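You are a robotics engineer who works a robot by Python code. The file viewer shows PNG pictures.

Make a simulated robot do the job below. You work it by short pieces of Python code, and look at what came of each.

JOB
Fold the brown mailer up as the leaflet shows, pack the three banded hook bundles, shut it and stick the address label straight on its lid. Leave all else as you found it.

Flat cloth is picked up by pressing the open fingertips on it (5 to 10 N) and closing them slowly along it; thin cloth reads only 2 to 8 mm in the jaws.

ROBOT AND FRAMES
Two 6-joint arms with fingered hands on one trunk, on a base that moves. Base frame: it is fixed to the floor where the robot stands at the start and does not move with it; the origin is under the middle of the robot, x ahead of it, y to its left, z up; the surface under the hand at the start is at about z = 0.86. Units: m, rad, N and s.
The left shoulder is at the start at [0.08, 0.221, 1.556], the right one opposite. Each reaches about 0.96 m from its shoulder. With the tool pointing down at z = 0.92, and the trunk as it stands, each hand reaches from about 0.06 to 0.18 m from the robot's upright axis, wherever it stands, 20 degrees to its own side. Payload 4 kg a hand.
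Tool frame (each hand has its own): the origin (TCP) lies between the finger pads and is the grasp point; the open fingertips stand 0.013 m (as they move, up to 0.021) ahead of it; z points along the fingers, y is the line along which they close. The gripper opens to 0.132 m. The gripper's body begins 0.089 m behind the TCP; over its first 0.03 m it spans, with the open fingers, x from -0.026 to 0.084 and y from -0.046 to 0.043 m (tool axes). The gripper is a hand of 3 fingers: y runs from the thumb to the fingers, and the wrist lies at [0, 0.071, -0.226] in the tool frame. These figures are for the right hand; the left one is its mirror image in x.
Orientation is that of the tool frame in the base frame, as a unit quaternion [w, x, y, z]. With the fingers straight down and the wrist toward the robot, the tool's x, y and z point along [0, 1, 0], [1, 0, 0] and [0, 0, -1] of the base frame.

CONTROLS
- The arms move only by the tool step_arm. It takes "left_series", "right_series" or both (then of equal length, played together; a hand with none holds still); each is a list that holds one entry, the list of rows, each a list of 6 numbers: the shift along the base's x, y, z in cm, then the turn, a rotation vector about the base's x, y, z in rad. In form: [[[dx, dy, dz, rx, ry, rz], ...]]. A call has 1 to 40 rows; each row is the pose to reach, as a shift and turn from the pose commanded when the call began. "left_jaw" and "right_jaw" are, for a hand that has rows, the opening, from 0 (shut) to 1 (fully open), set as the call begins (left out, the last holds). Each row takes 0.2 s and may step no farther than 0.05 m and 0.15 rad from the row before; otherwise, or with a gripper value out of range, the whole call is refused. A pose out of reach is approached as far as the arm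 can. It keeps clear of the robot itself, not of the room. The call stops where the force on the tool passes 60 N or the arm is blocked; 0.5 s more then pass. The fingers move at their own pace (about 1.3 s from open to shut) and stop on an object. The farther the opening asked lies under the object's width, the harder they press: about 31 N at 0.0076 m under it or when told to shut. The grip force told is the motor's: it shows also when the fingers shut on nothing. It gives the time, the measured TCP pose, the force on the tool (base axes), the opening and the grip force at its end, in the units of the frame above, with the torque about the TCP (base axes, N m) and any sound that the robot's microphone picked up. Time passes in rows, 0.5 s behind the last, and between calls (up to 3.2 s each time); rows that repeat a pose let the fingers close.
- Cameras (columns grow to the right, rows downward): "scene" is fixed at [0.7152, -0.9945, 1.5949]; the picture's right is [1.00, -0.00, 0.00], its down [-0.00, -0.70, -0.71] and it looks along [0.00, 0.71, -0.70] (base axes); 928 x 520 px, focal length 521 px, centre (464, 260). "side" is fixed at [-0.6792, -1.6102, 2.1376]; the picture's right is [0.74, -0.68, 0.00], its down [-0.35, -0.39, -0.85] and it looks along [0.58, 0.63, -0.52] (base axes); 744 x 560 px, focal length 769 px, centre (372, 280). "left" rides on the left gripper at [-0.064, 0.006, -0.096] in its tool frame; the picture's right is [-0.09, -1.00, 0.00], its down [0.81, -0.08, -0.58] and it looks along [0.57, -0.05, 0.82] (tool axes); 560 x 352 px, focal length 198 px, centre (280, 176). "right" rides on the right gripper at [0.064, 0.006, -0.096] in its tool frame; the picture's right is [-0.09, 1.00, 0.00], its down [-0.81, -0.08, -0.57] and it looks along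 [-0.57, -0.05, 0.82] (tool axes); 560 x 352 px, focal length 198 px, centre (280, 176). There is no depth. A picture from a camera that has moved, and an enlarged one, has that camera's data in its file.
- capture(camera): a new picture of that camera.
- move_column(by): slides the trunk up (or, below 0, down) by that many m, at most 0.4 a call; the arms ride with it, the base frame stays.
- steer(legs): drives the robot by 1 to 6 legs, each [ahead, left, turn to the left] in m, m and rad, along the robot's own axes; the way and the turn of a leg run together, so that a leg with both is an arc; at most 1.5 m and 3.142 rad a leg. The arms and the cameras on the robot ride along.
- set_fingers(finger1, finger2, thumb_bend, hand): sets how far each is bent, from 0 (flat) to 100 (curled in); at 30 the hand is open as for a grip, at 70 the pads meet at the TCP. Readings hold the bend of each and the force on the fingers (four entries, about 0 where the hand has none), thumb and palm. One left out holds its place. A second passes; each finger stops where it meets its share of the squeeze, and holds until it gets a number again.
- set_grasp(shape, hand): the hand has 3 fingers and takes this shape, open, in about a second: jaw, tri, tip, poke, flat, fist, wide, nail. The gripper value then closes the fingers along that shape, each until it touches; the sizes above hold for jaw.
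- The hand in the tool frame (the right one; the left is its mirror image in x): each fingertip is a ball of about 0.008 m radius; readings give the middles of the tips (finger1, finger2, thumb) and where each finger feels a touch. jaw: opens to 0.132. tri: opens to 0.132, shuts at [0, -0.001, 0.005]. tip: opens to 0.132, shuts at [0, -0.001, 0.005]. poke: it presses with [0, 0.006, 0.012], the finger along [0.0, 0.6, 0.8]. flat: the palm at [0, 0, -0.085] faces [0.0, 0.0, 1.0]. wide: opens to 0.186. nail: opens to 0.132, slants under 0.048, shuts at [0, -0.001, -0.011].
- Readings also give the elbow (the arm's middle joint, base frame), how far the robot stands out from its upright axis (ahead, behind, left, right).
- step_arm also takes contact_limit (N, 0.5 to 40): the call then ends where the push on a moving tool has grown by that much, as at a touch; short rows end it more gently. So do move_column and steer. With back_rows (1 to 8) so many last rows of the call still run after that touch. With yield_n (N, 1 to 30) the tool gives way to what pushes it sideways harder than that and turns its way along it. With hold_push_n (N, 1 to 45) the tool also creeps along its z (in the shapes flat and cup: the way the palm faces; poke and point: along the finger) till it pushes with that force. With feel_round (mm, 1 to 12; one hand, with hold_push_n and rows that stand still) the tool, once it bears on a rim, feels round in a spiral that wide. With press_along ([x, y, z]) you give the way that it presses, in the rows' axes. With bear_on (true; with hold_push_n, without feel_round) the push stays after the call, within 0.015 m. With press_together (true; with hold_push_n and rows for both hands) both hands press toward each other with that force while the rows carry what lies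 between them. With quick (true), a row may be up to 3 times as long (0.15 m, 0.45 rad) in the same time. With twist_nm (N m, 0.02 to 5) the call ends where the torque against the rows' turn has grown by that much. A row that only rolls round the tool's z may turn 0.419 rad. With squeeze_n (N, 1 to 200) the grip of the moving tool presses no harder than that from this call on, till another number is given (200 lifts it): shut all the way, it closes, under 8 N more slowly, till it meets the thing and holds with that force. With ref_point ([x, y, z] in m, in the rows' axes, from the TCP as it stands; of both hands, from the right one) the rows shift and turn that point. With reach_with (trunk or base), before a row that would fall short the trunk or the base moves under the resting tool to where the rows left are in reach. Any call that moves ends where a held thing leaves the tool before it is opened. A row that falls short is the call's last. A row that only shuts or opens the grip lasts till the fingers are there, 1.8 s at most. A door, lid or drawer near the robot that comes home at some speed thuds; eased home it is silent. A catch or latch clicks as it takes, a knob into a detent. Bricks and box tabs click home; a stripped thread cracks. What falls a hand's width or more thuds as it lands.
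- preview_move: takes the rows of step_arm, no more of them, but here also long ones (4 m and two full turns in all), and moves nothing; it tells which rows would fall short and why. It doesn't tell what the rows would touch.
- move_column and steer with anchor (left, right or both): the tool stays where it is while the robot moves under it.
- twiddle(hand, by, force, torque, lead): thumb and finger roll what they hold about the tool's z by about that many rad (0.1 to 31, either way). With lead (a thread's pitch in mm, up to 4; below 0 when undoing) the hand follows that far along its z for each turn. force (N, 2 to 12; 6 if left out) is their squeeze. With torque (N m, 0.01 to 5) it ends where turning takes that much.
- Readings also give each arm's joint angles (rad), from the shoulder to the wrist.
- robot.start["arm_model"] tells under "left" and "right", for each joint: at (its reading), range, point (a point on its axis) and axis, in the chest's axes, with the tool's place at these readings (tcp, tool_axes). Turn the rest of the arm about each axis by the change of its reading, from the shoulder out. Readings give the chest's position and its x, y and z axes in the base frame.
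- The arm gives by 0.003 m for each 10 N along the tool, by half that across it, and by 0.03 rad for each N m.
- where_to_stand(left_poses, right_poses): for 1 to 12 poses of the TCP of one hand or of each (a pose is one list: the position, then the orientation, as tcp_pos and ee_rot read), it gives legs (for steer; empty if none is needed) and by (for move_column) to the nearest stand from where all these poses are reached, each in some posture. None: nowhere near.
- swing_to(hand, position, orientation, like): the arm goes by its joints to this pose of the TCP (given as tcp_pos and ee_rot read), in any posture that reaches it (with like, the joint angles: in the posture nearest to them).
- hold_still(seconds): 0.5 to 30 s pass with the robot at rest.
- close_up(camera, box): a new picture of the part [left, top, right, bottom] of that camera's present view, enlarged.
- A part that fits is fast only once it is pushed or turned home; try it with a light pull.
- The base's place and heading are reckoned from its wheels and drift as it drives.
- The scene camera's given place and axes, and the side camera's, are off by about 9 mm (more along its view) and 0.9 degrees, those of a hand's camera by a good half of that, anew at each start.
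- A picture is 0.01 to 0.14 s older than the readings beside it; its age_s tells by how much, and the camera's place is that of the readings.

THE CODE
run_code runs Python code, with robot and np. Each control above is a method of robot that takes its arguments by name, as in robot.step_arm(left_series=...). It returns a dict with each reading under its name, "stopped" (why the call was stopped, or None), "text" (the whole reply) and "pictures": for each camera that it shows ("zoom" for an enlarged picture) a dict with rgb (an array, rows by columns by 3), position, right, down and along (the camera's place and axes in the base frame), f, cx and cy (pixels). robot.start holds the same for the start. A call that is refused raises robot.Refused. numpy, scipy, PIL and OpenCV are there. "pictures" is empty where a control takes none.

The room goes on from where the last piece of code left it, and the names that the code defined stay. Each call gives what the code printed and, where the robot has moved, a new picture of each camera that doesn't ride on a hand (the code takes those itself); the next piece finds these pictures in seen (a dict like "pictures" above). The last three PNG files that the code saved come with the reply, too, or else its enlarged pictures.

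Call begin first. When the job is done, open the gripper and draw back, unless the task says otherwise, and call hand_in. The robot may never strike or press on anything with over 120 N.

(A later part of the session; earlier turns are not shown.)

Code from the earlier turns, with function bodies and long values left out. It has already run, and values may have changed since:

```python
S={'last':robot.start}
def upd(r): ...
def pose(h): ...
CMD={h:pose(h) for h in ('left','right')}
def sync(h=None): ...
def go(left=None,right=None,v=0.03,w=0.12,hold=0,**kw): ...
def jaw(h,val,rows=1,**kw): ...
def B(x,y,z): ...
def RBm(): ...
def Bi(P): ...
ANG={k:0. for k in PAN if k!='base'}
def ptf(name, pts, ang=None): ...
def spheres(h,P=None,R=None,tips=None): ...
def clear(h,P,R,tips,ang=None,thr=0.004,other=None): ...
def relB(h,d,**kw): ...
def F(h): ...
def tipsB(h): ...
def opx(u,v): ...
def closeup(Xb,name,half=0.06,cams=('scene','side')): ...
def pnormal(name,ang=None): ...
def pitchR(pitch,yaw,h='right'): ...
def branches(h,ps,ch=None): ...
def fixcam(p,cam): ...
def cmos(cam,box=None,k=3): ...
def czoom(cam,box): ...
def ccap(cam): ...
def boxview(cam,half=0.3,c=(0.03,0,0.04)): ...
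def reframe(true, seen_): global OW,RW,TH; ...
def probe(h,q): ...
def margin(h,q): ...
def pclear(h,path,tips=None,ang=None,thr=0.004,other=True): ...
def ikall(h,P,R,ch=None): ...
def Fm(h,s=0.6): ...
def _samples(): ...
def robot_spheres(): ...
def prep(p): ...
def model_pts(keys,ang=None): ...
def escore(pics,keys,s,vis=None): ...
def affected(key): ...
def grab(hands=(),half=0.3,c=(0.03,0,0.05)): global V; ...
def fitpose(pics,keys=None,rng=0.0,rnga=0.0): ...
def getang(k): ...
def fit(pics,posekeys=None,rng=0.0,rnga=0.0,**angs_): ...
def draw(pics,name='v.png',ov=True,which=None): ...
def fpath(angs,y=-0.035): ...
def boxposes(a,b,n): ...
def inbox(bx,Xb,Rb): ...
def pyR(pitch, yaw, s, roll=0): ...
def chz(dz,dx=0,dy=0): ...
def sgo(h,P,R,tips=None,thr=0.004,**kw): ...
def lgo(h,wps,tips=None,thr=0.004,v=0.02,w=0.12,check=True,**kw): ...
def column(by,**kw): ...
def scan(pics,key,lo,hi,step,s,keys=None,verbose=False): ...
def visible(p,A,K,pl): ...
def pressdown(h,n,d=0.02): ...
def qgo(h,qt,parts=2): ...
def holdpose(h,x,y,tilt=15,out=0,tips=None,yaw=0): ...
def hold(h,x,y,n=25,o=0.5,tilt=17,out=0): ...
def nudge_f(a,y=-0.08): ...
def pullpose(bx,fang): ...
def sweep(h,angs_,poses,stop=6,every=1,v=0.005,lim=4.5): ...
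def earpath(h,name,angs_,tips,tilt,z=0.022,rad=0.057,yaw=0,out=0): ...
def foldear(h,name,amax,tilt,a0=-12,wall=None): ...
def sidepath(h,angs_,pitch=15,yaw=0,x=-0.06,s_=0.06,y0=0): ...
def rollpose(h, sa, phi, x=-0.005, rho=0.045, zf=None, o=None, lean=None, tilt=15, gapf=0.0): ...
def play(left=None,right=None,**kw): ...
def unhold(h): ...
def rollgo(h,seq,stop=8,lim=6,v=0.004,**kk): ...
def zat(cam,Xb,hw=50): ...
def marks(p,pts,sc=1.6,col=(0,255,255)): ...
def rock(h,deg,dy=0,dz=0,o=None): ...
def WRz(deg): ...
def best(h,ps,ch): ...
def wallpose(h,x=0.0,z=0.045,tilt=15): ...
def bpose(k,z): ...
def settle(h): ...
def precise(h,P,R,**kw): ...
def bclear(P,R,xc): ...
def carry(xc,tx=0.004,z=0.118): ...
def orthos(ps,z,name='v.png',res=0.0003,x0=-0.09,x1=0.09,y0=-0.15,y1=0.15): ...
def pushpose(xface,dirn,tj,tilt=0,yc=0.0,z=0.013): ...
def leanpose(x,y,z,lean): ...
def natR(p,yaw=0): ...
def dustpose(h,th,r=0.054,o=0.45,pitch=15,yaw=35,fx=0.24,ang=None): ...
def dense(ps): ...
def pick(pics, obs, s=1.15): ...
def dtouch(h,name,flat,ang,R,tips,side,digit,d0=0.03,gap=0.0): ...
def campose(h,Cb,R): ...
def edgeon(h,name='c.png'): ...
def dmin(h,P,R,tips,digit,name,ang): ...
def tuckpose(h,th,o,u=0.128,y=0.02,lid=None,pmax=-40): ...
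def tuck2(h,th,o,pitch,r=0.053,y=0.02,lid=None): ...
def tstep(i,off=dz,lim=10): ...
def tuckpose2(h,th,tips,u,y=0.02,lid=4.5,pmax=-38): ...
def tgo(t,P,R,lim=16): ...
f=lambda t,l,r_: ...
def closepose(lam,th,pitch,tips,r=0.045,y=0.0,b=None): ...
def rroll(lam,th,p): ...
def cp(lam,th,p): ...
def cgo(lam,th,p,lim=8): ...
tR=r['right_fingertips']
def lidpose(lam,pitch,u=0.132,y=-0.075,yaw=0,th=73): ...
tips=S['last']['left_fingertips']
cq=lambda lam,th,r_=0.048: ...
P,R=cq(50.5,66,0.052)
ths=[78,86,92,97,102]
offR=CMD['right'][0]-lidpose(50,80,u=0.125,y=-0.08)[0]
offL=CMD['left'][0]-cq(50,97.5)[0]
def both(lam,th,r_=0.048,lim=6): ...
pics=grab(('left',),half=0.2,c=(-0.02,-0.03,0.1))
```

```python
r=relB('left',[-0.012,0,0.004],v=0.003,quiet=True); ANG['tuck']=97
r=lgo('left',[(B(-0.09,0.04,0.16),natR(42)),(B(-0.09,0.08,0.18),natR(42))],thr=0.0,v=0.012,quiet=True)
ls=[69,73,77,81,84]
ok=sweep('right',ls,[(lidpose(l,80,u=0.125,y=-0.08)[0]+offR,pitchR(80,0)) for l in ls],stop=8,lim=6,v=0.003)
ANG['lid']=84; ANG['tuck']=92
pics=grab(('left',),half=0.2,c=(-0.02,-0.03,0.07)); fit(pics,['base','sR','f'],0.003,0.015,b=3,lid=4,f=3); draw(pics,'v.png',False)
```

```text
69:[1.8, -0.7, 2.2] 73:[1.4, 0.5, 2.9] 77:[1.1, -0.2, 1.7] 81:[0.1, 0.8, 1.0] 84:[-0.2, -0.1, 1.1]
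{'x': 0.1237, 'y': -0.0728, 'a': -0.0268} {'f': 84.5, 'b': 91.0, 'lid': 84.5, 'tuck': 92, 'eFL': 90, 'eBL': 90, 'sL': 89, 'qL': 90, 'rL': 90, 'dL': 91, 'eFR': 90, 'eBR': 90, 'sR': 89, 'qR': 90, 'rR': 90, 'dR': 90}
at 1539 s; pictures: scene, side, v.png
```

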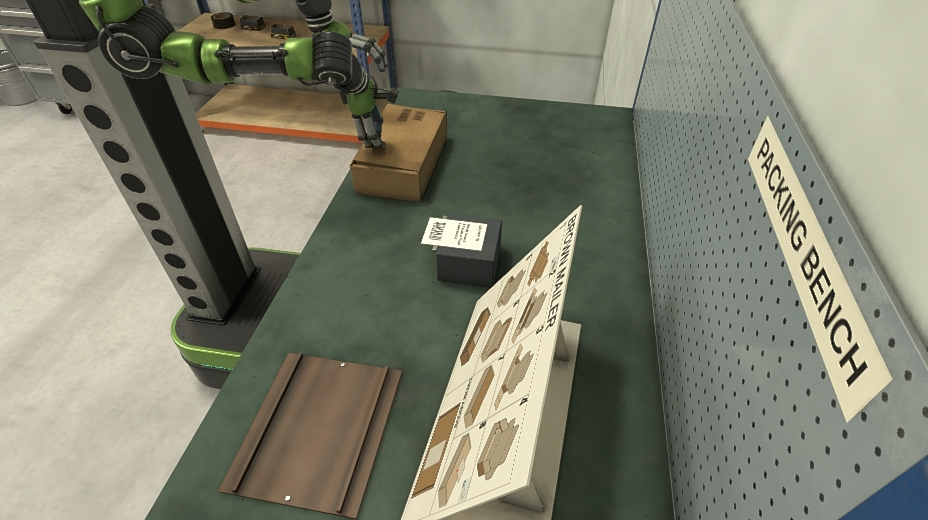

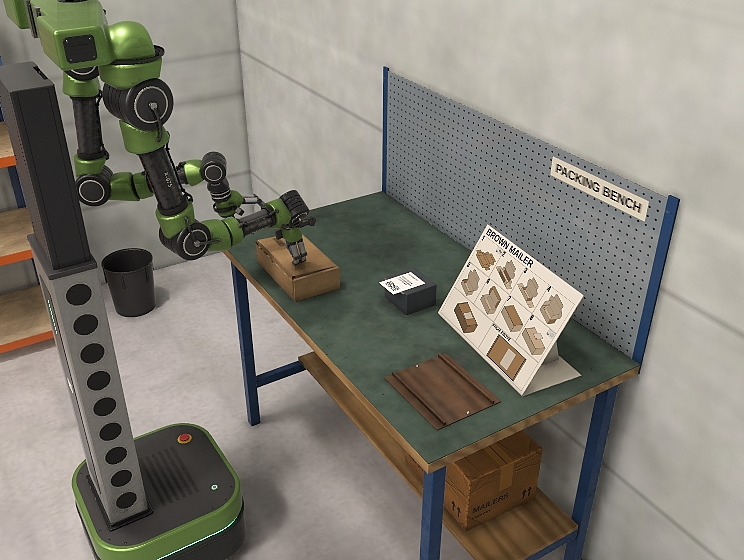

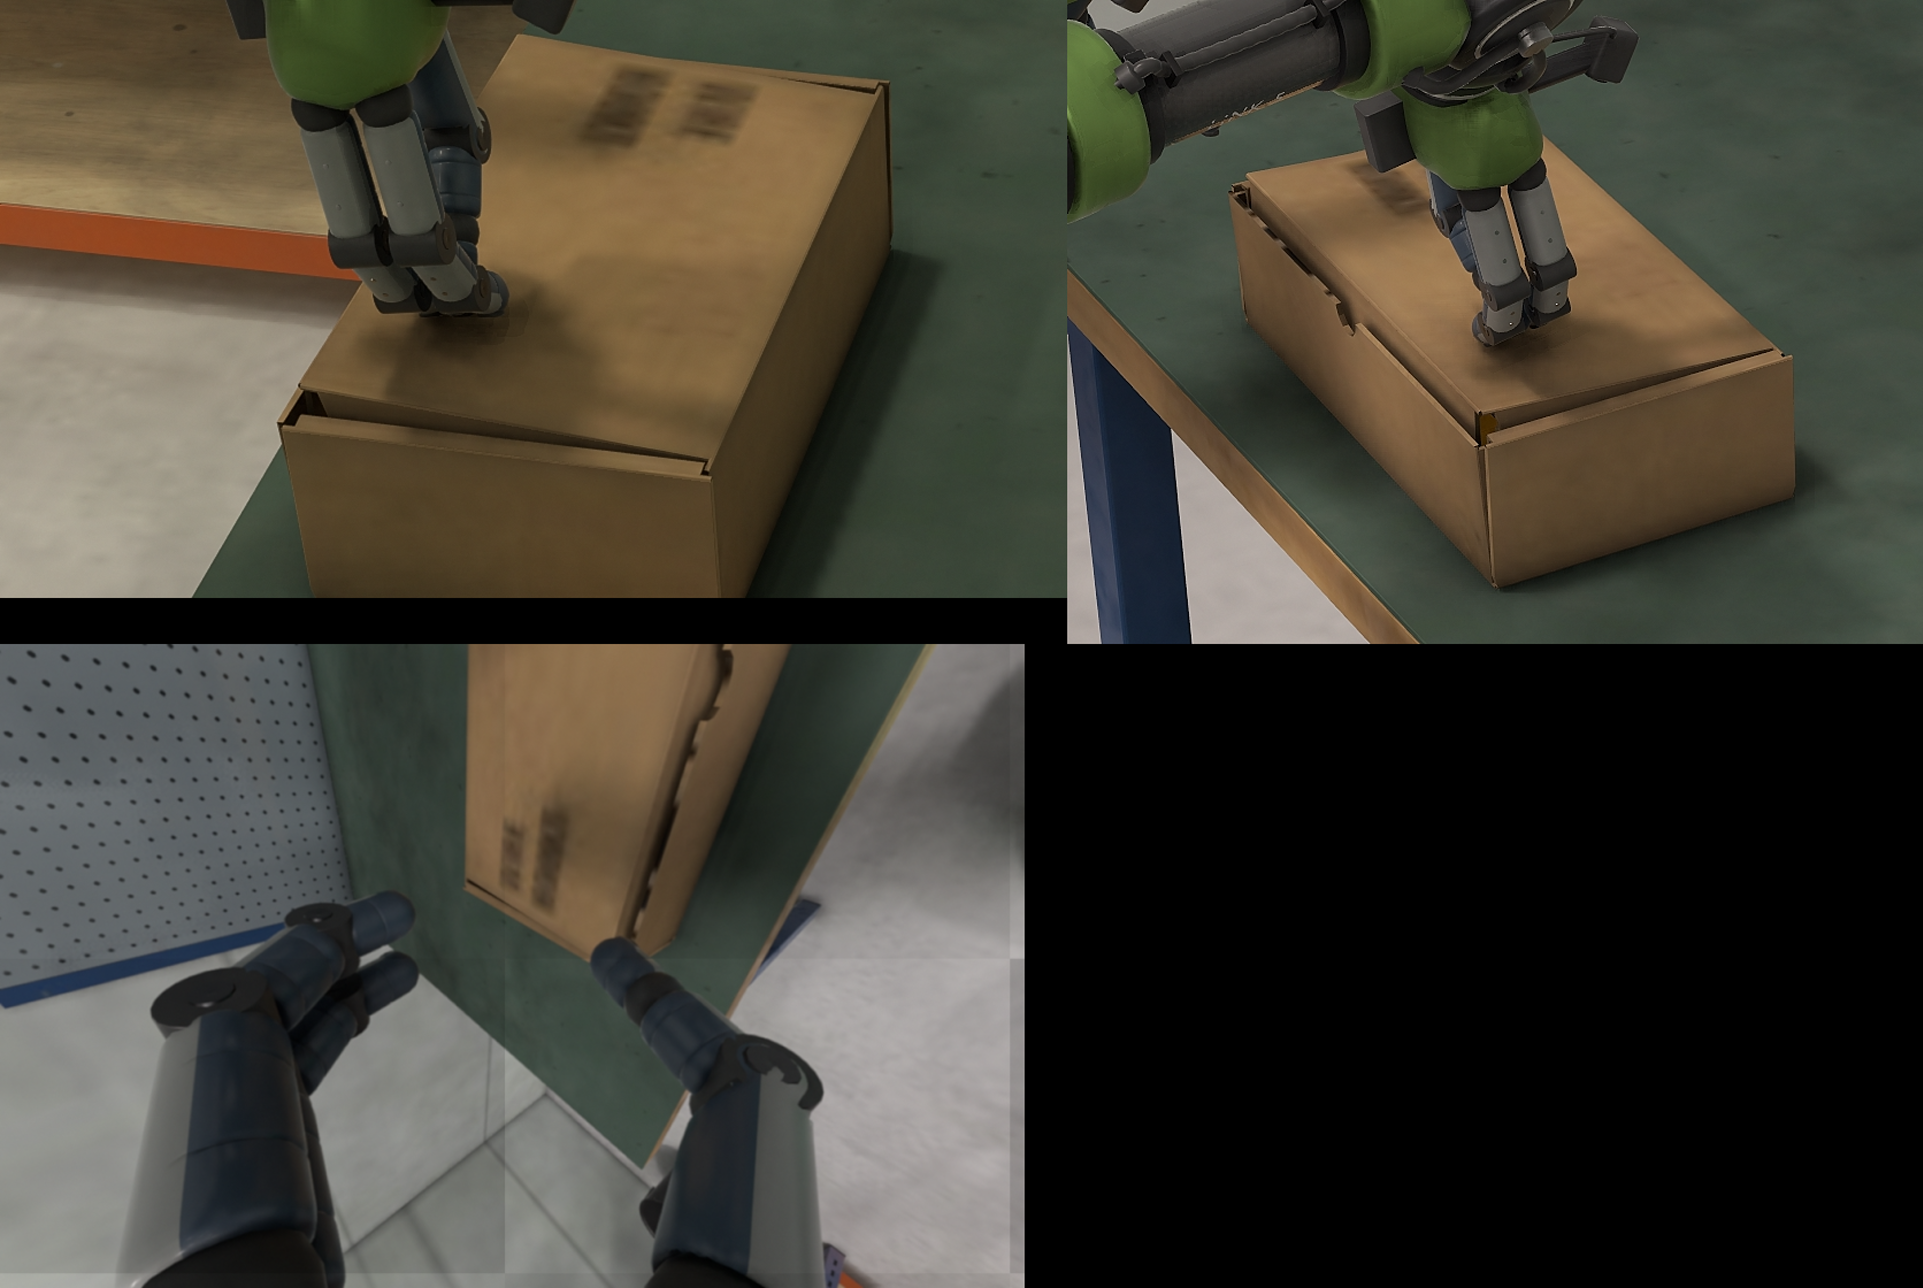

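```python
for i in range(7):
    r=relB('right',[0,0,-0.002],v=0.002,quiet=True,hold=2,contact_limit=6); print(Bi(pose('right')[0]).round(4),F('right').round(1),r['stopped'])
    if F('right')[2]>5 or r['stopped']: break
ANG['lid']=89; ANG['tuck']=89
pics=grab(('left',),half=0.2,c=(-0.02,-0.03,0.07)); fit(pics,[],b=2,lid=3,f=3); draw(pics,'v.png',False)
closeup((-0.07,-0.13,0.075),'c2.png',0.04,('scene','side'))
```

```text
[-0.032  -0.0796  0.0975] [-0.3 -0.4  1.8] None
[-0.0322 -0.0798  0.0957] [-0.1 -0.1  1.7] None
[-0.033  -0.0796  0.0938] [0.5 0.5 1.6] None
[-0.0329 -0.079   0.0915] [0.8 0.1 1.1] None
[-0.0329 -0.0807  0.0896] [-0.6  0.9  1.6] None
[-0.0324 -0.0798  0.089 ] [-0.8 -0.9  1.9] None
[-0.0323 -0.0797  0.0874] [-2.4 -1.9  5.9] None
{'x': 0.1237, 'y': -0.0728, 'a': -0.0268} {'f': 85.5, 'b': 91.0, 'lid': 89.0, 'tuck': 89, 'eFL': 90, 'eBL': 90, 'sL': 89, 'qL': 90, 'rL': 90, 'dL': 91, 'eFR': 90, 'eBR': 90, 'sR': 89, 'qR': 90, 'rR': 90, 'dR': 90}
at 1545 s; pictures: scene, side, v.png, c2.png
```

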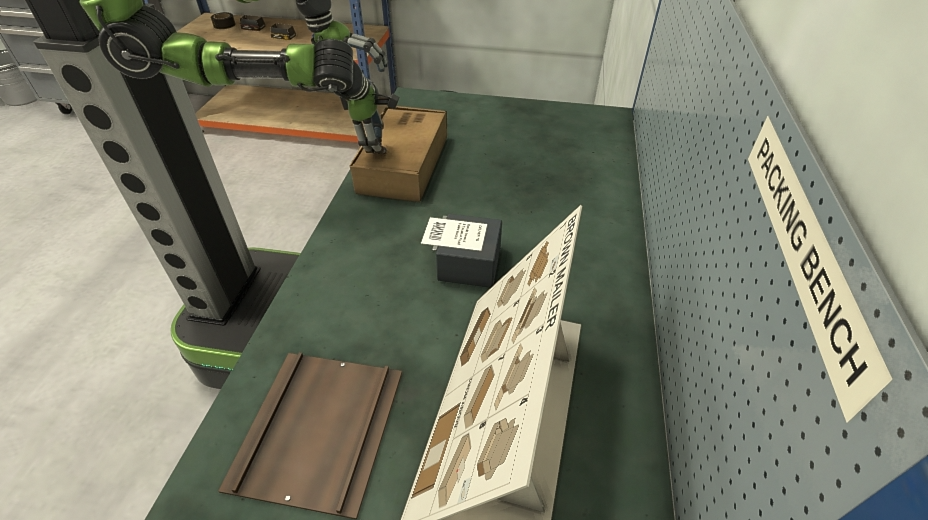

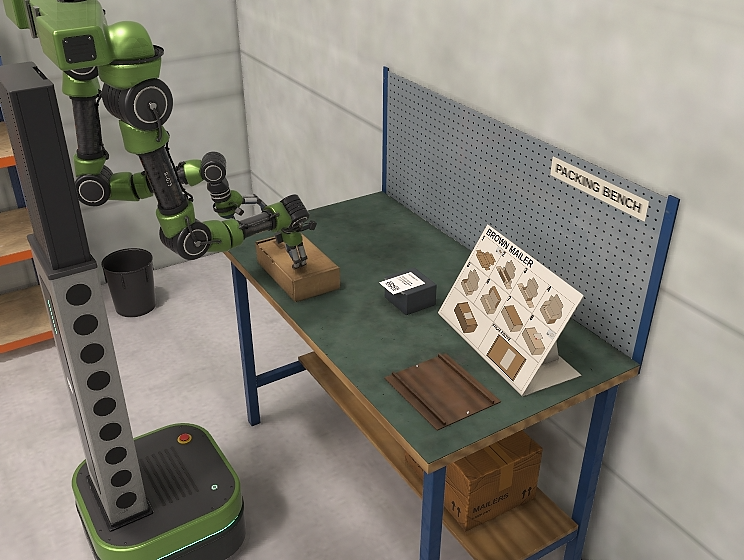

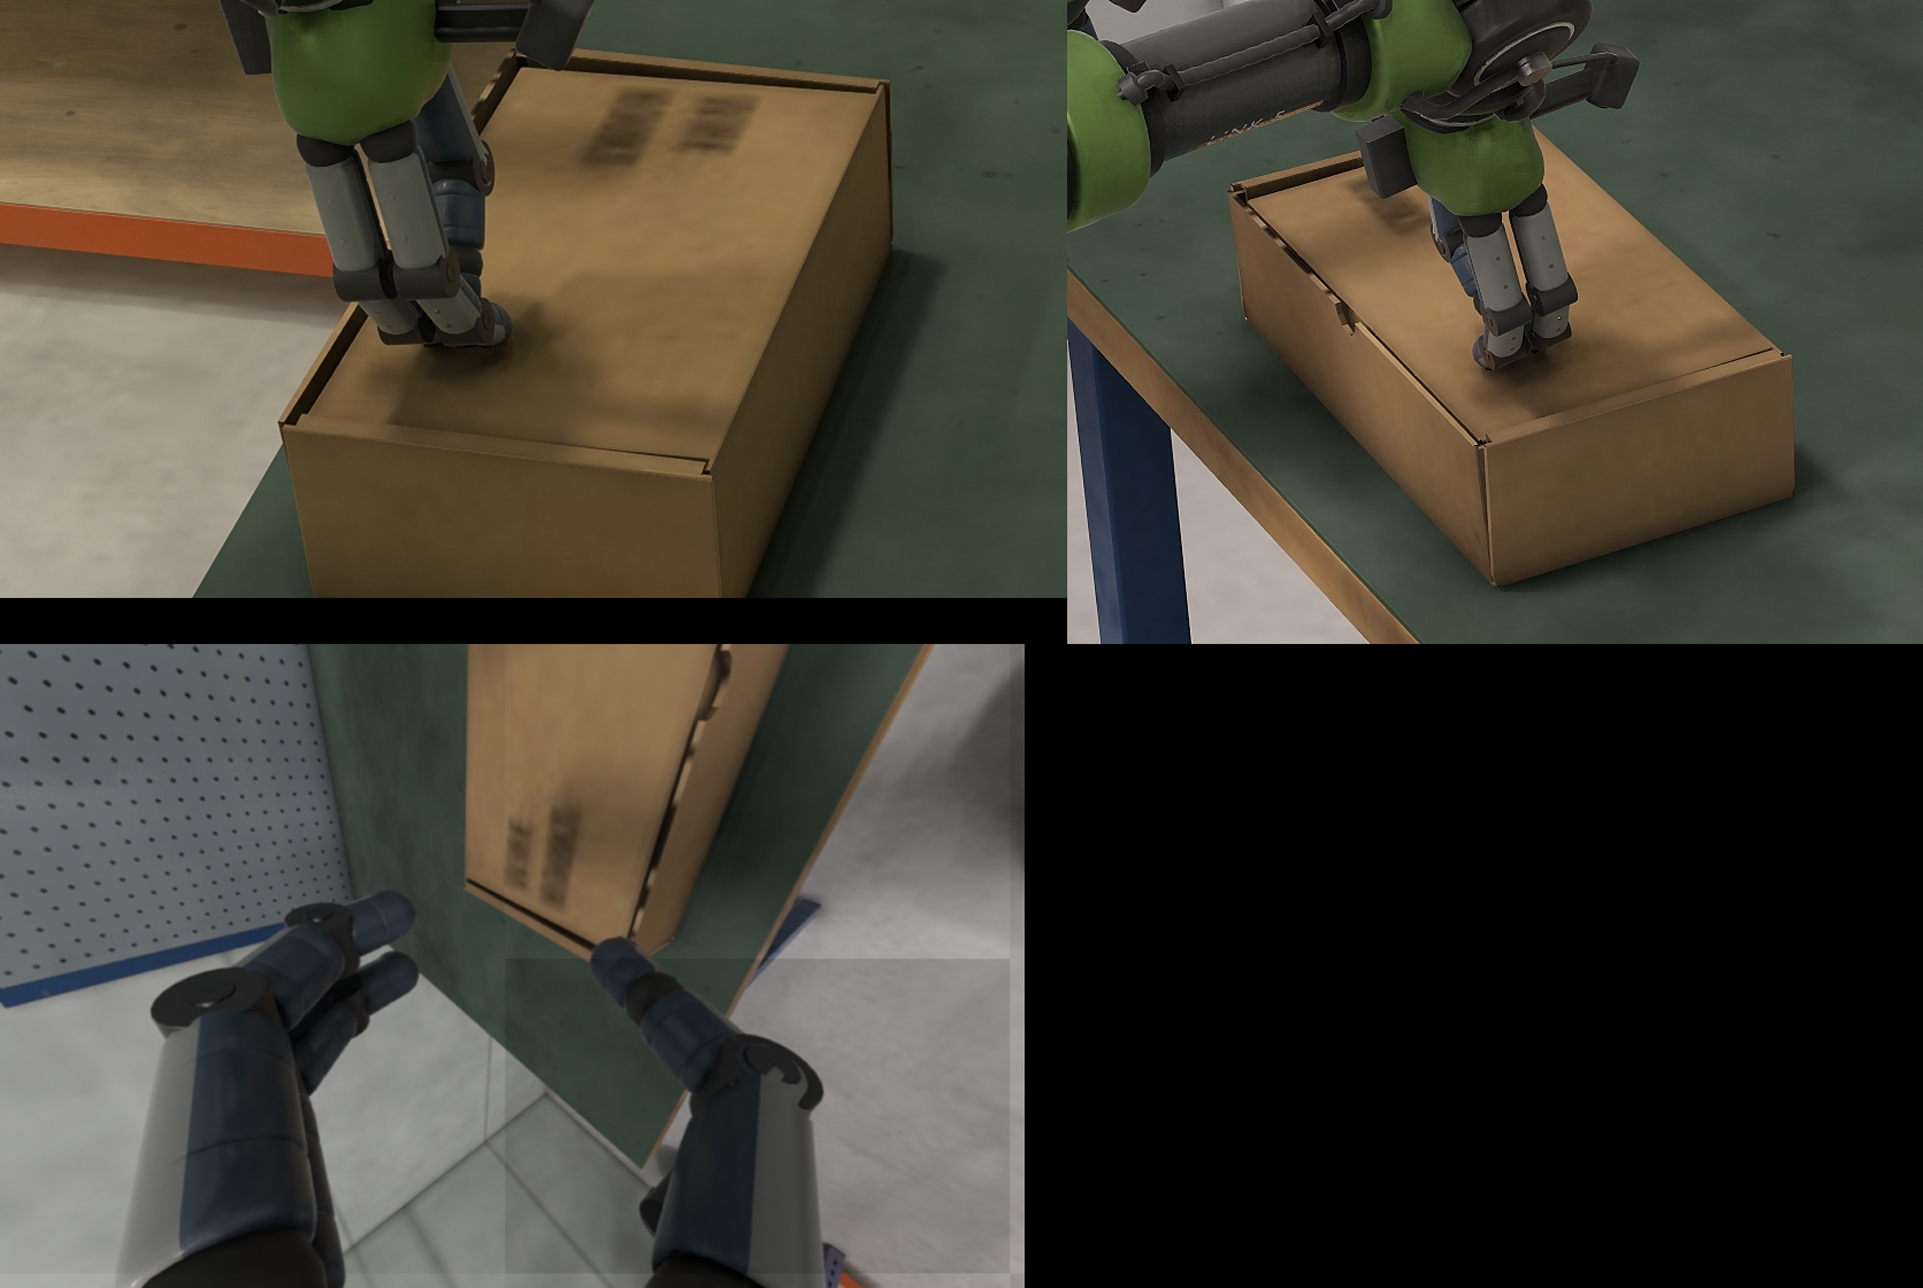

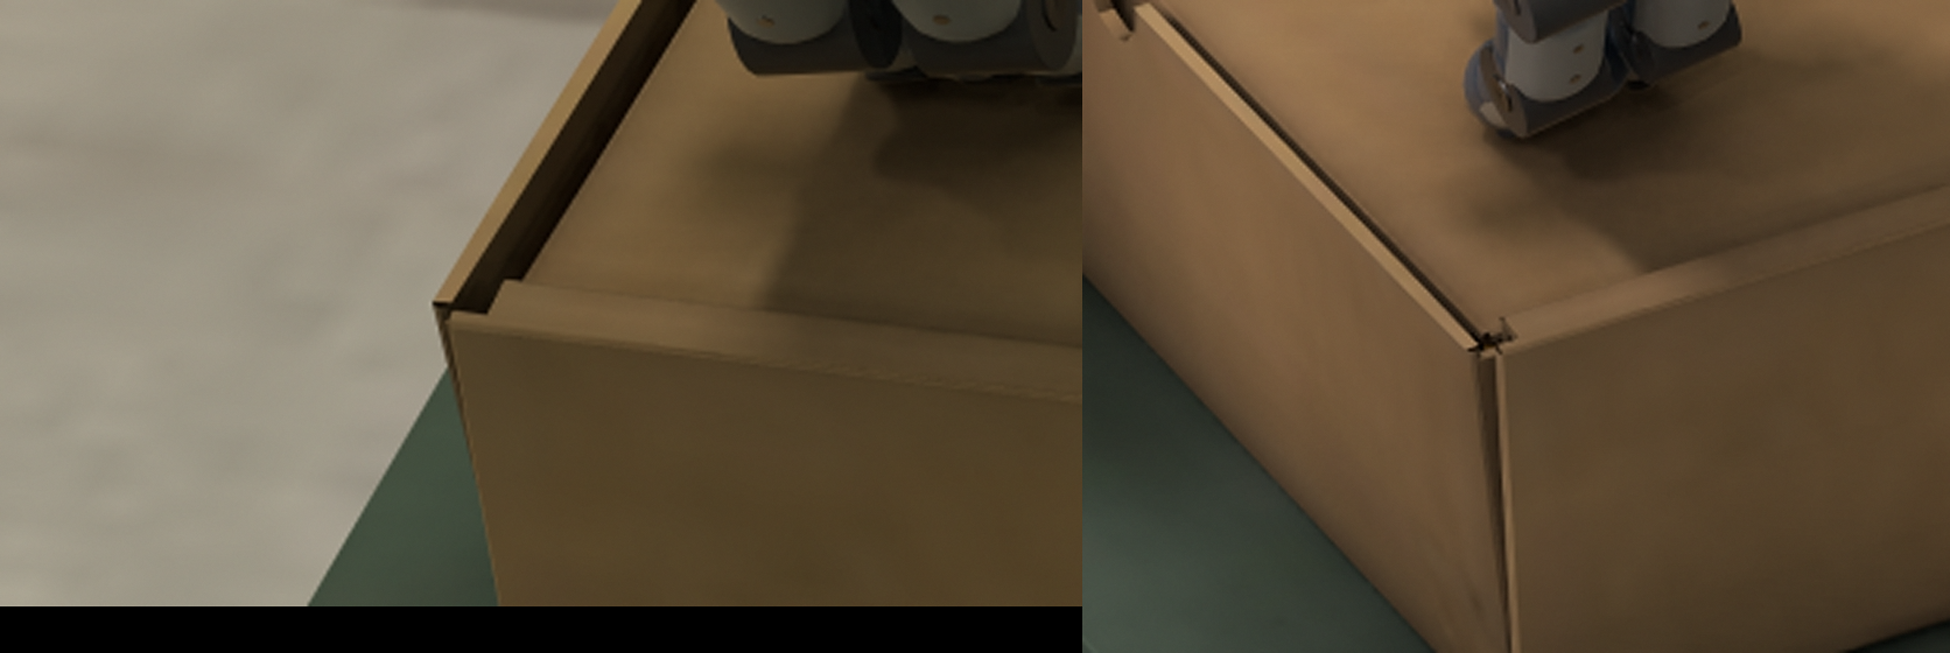

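```python
r=relB('right',[0,0,-0.003],v=0.002,quiet=True,hold=2); print(F('right'))
ANG['lid']=90
R=natR(42); tips=S['last']['left_fingertips']
def fw(a): return dtouch('left','f',(-0.0762-0.06,0.04),dict(f=a),R,tips,-1,'th'),R
P,_=fw(78); print(Bi(P),Bi(fw(90)[0]))
r=lgo('left',[(P+RBm()@np.array([-0.012,0.01,0.04]),R),(P,R)],thr=0.002,v=0.012,quiet=True)
if r:
  for a in (84,86,88,90,92,94,96):
    r=go(left=fw(a),v=0.002,quiet=True,hold=2,contact_limit=6); print(a,tipsB('left')[2].round(4),F('left').round(1),F('right').round(1),r['stopped'])
    if F('left')[0]<-6.5 or r['stopped']: break
closeup((-0.07,-0.13,0.075),'c2.png',0.04,('scene','side'))
```

```text
[-1.5389 -2.6309  9.4   ]
[-0.076   0.0407  0.0902] [-0.0638  0.0407  0.0936]
84 [-0.0916  0.0395  0.0615] [0.  0.3 0.5] [-1.3 -2.5  7.5] None
86 [-0.089   0.0403  0.0635] [-0.6  0.3 -0.6] [-1.6 -1.9  6.7] None
88 [-0.0871  0.0393  0.0635] [-3.   0.1 -1.2] [-0.5 -2.2  5.9] None
90 [-0.0875  0.0399  0.065 ] [-3.   0.4 -0.1] [ 0.4 -2.3  6.1] None
92 [-0.0865  0.0405  0.065 ] [-3.9  0.4 -0.5] [ 0.4 -1.4  5.9] None
94 [-0.0828  0.0417  0.0663] [-5.3  0.8 -0.4] [ 1.8 -0.4  5.4] None
96 [-0.0813  0.0414  0.0641] [-5.2 -0.3 -1.8] [2.3 0.9 5.2] None
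at 1556 s; pictures: scene, side, c2.png
```

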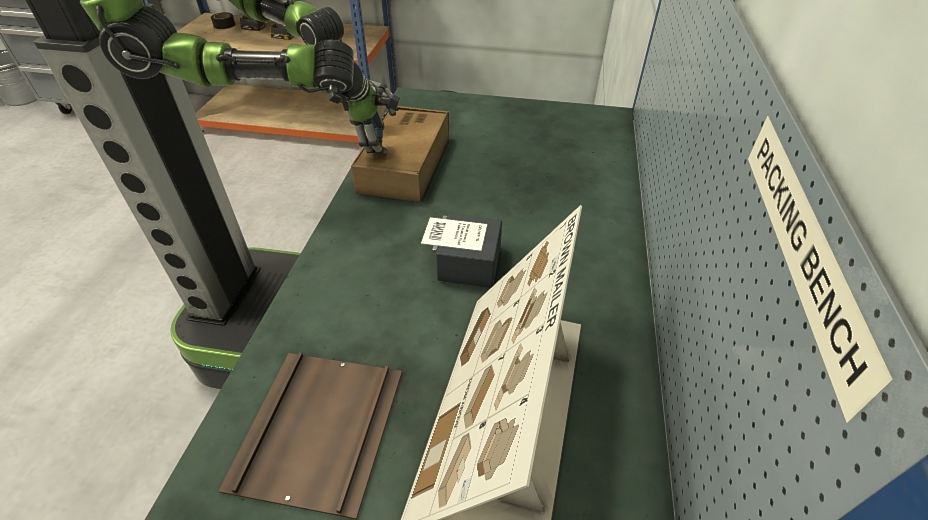

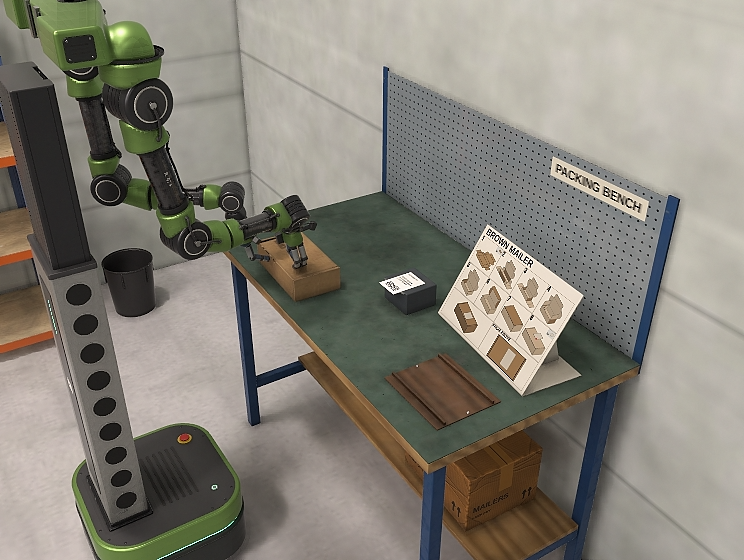

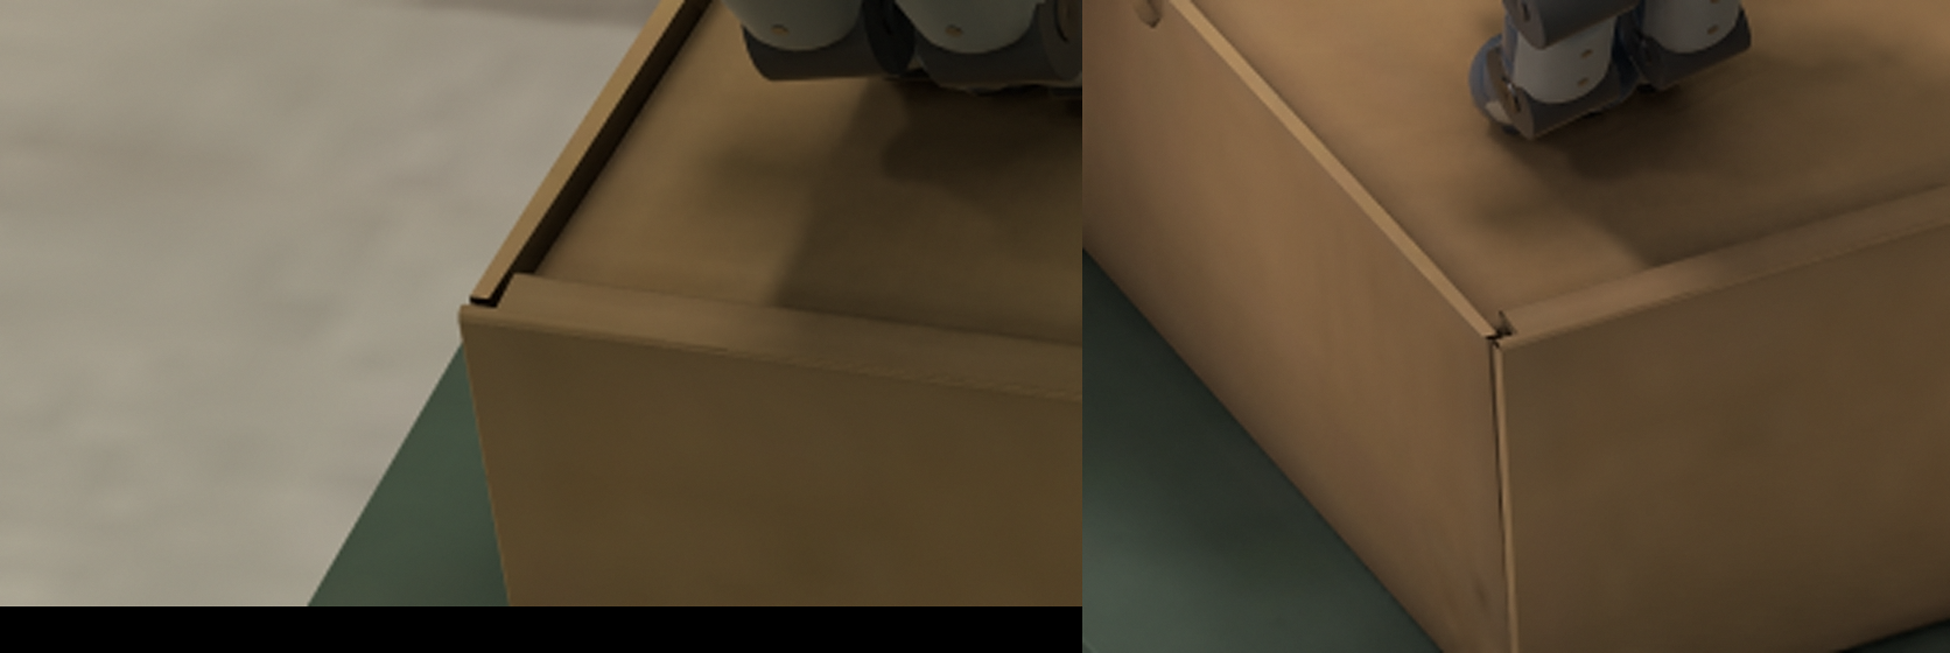

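```python
relB('left',[-0.018,0,0.0],v=0.003,quiet=True)
for i in range(4):
    r=relB('right',[0,0,0.004],v=0.002,quiet=True,hold=2); print(Bi(pose('right')[0]).round(4),F('right').round(1))
r=relB('right',[0,0,0.03],v=0.006,quiet=True); relB('left',[-0.015,0.02,0.07],v=0.012,quiet=True)
upd(robot.hold_still(seconds=3)); sync()
ANG['f']=89; ANG['lid']=89.5
pics=grab(('right',),half=0.2,c=(-0.0,-0.03,0.05)); fit(pics,['base','sR','f','b'],0.008,0.04,b=2,lid=4,f=4); draw(pics,'v.png',False); draw(pics,'v1.png',True)
closeup((-0.07,-0.13,0.075),'c2.png',0.04,('scene','side'))
```

```text
[-0.0336 -0.0797  0.0863] [0.  0.9 0.8]
[-0.0328 -0.079   0.0915] [ 1.   0.1 -0.3]
[-0.033  -0.0787  0.0955] [ 0.8  0.8 -0.3]
[-0.0324 -0.0788  0.0986] [ 0.3 -0.5  0.3]
{'x': 0.1282, 'y': -0.0726, 'a': -0.0509} {'f': 86.5, 'b': 90.5, 'lid': 89.5, 'tuck': 89, 'eFL': 90, 'eBL': 90, 'sL': 89, 'qL': 90, 'rL': 90, 'dL': 91, 'eFR': 90, 'eBR': 90, 'sR': 89, 'qR': 90, 'rR': 90, 'dR': 90}
at 1568 s; pictures: scene, side, v.png, v1.png, c2.png
```

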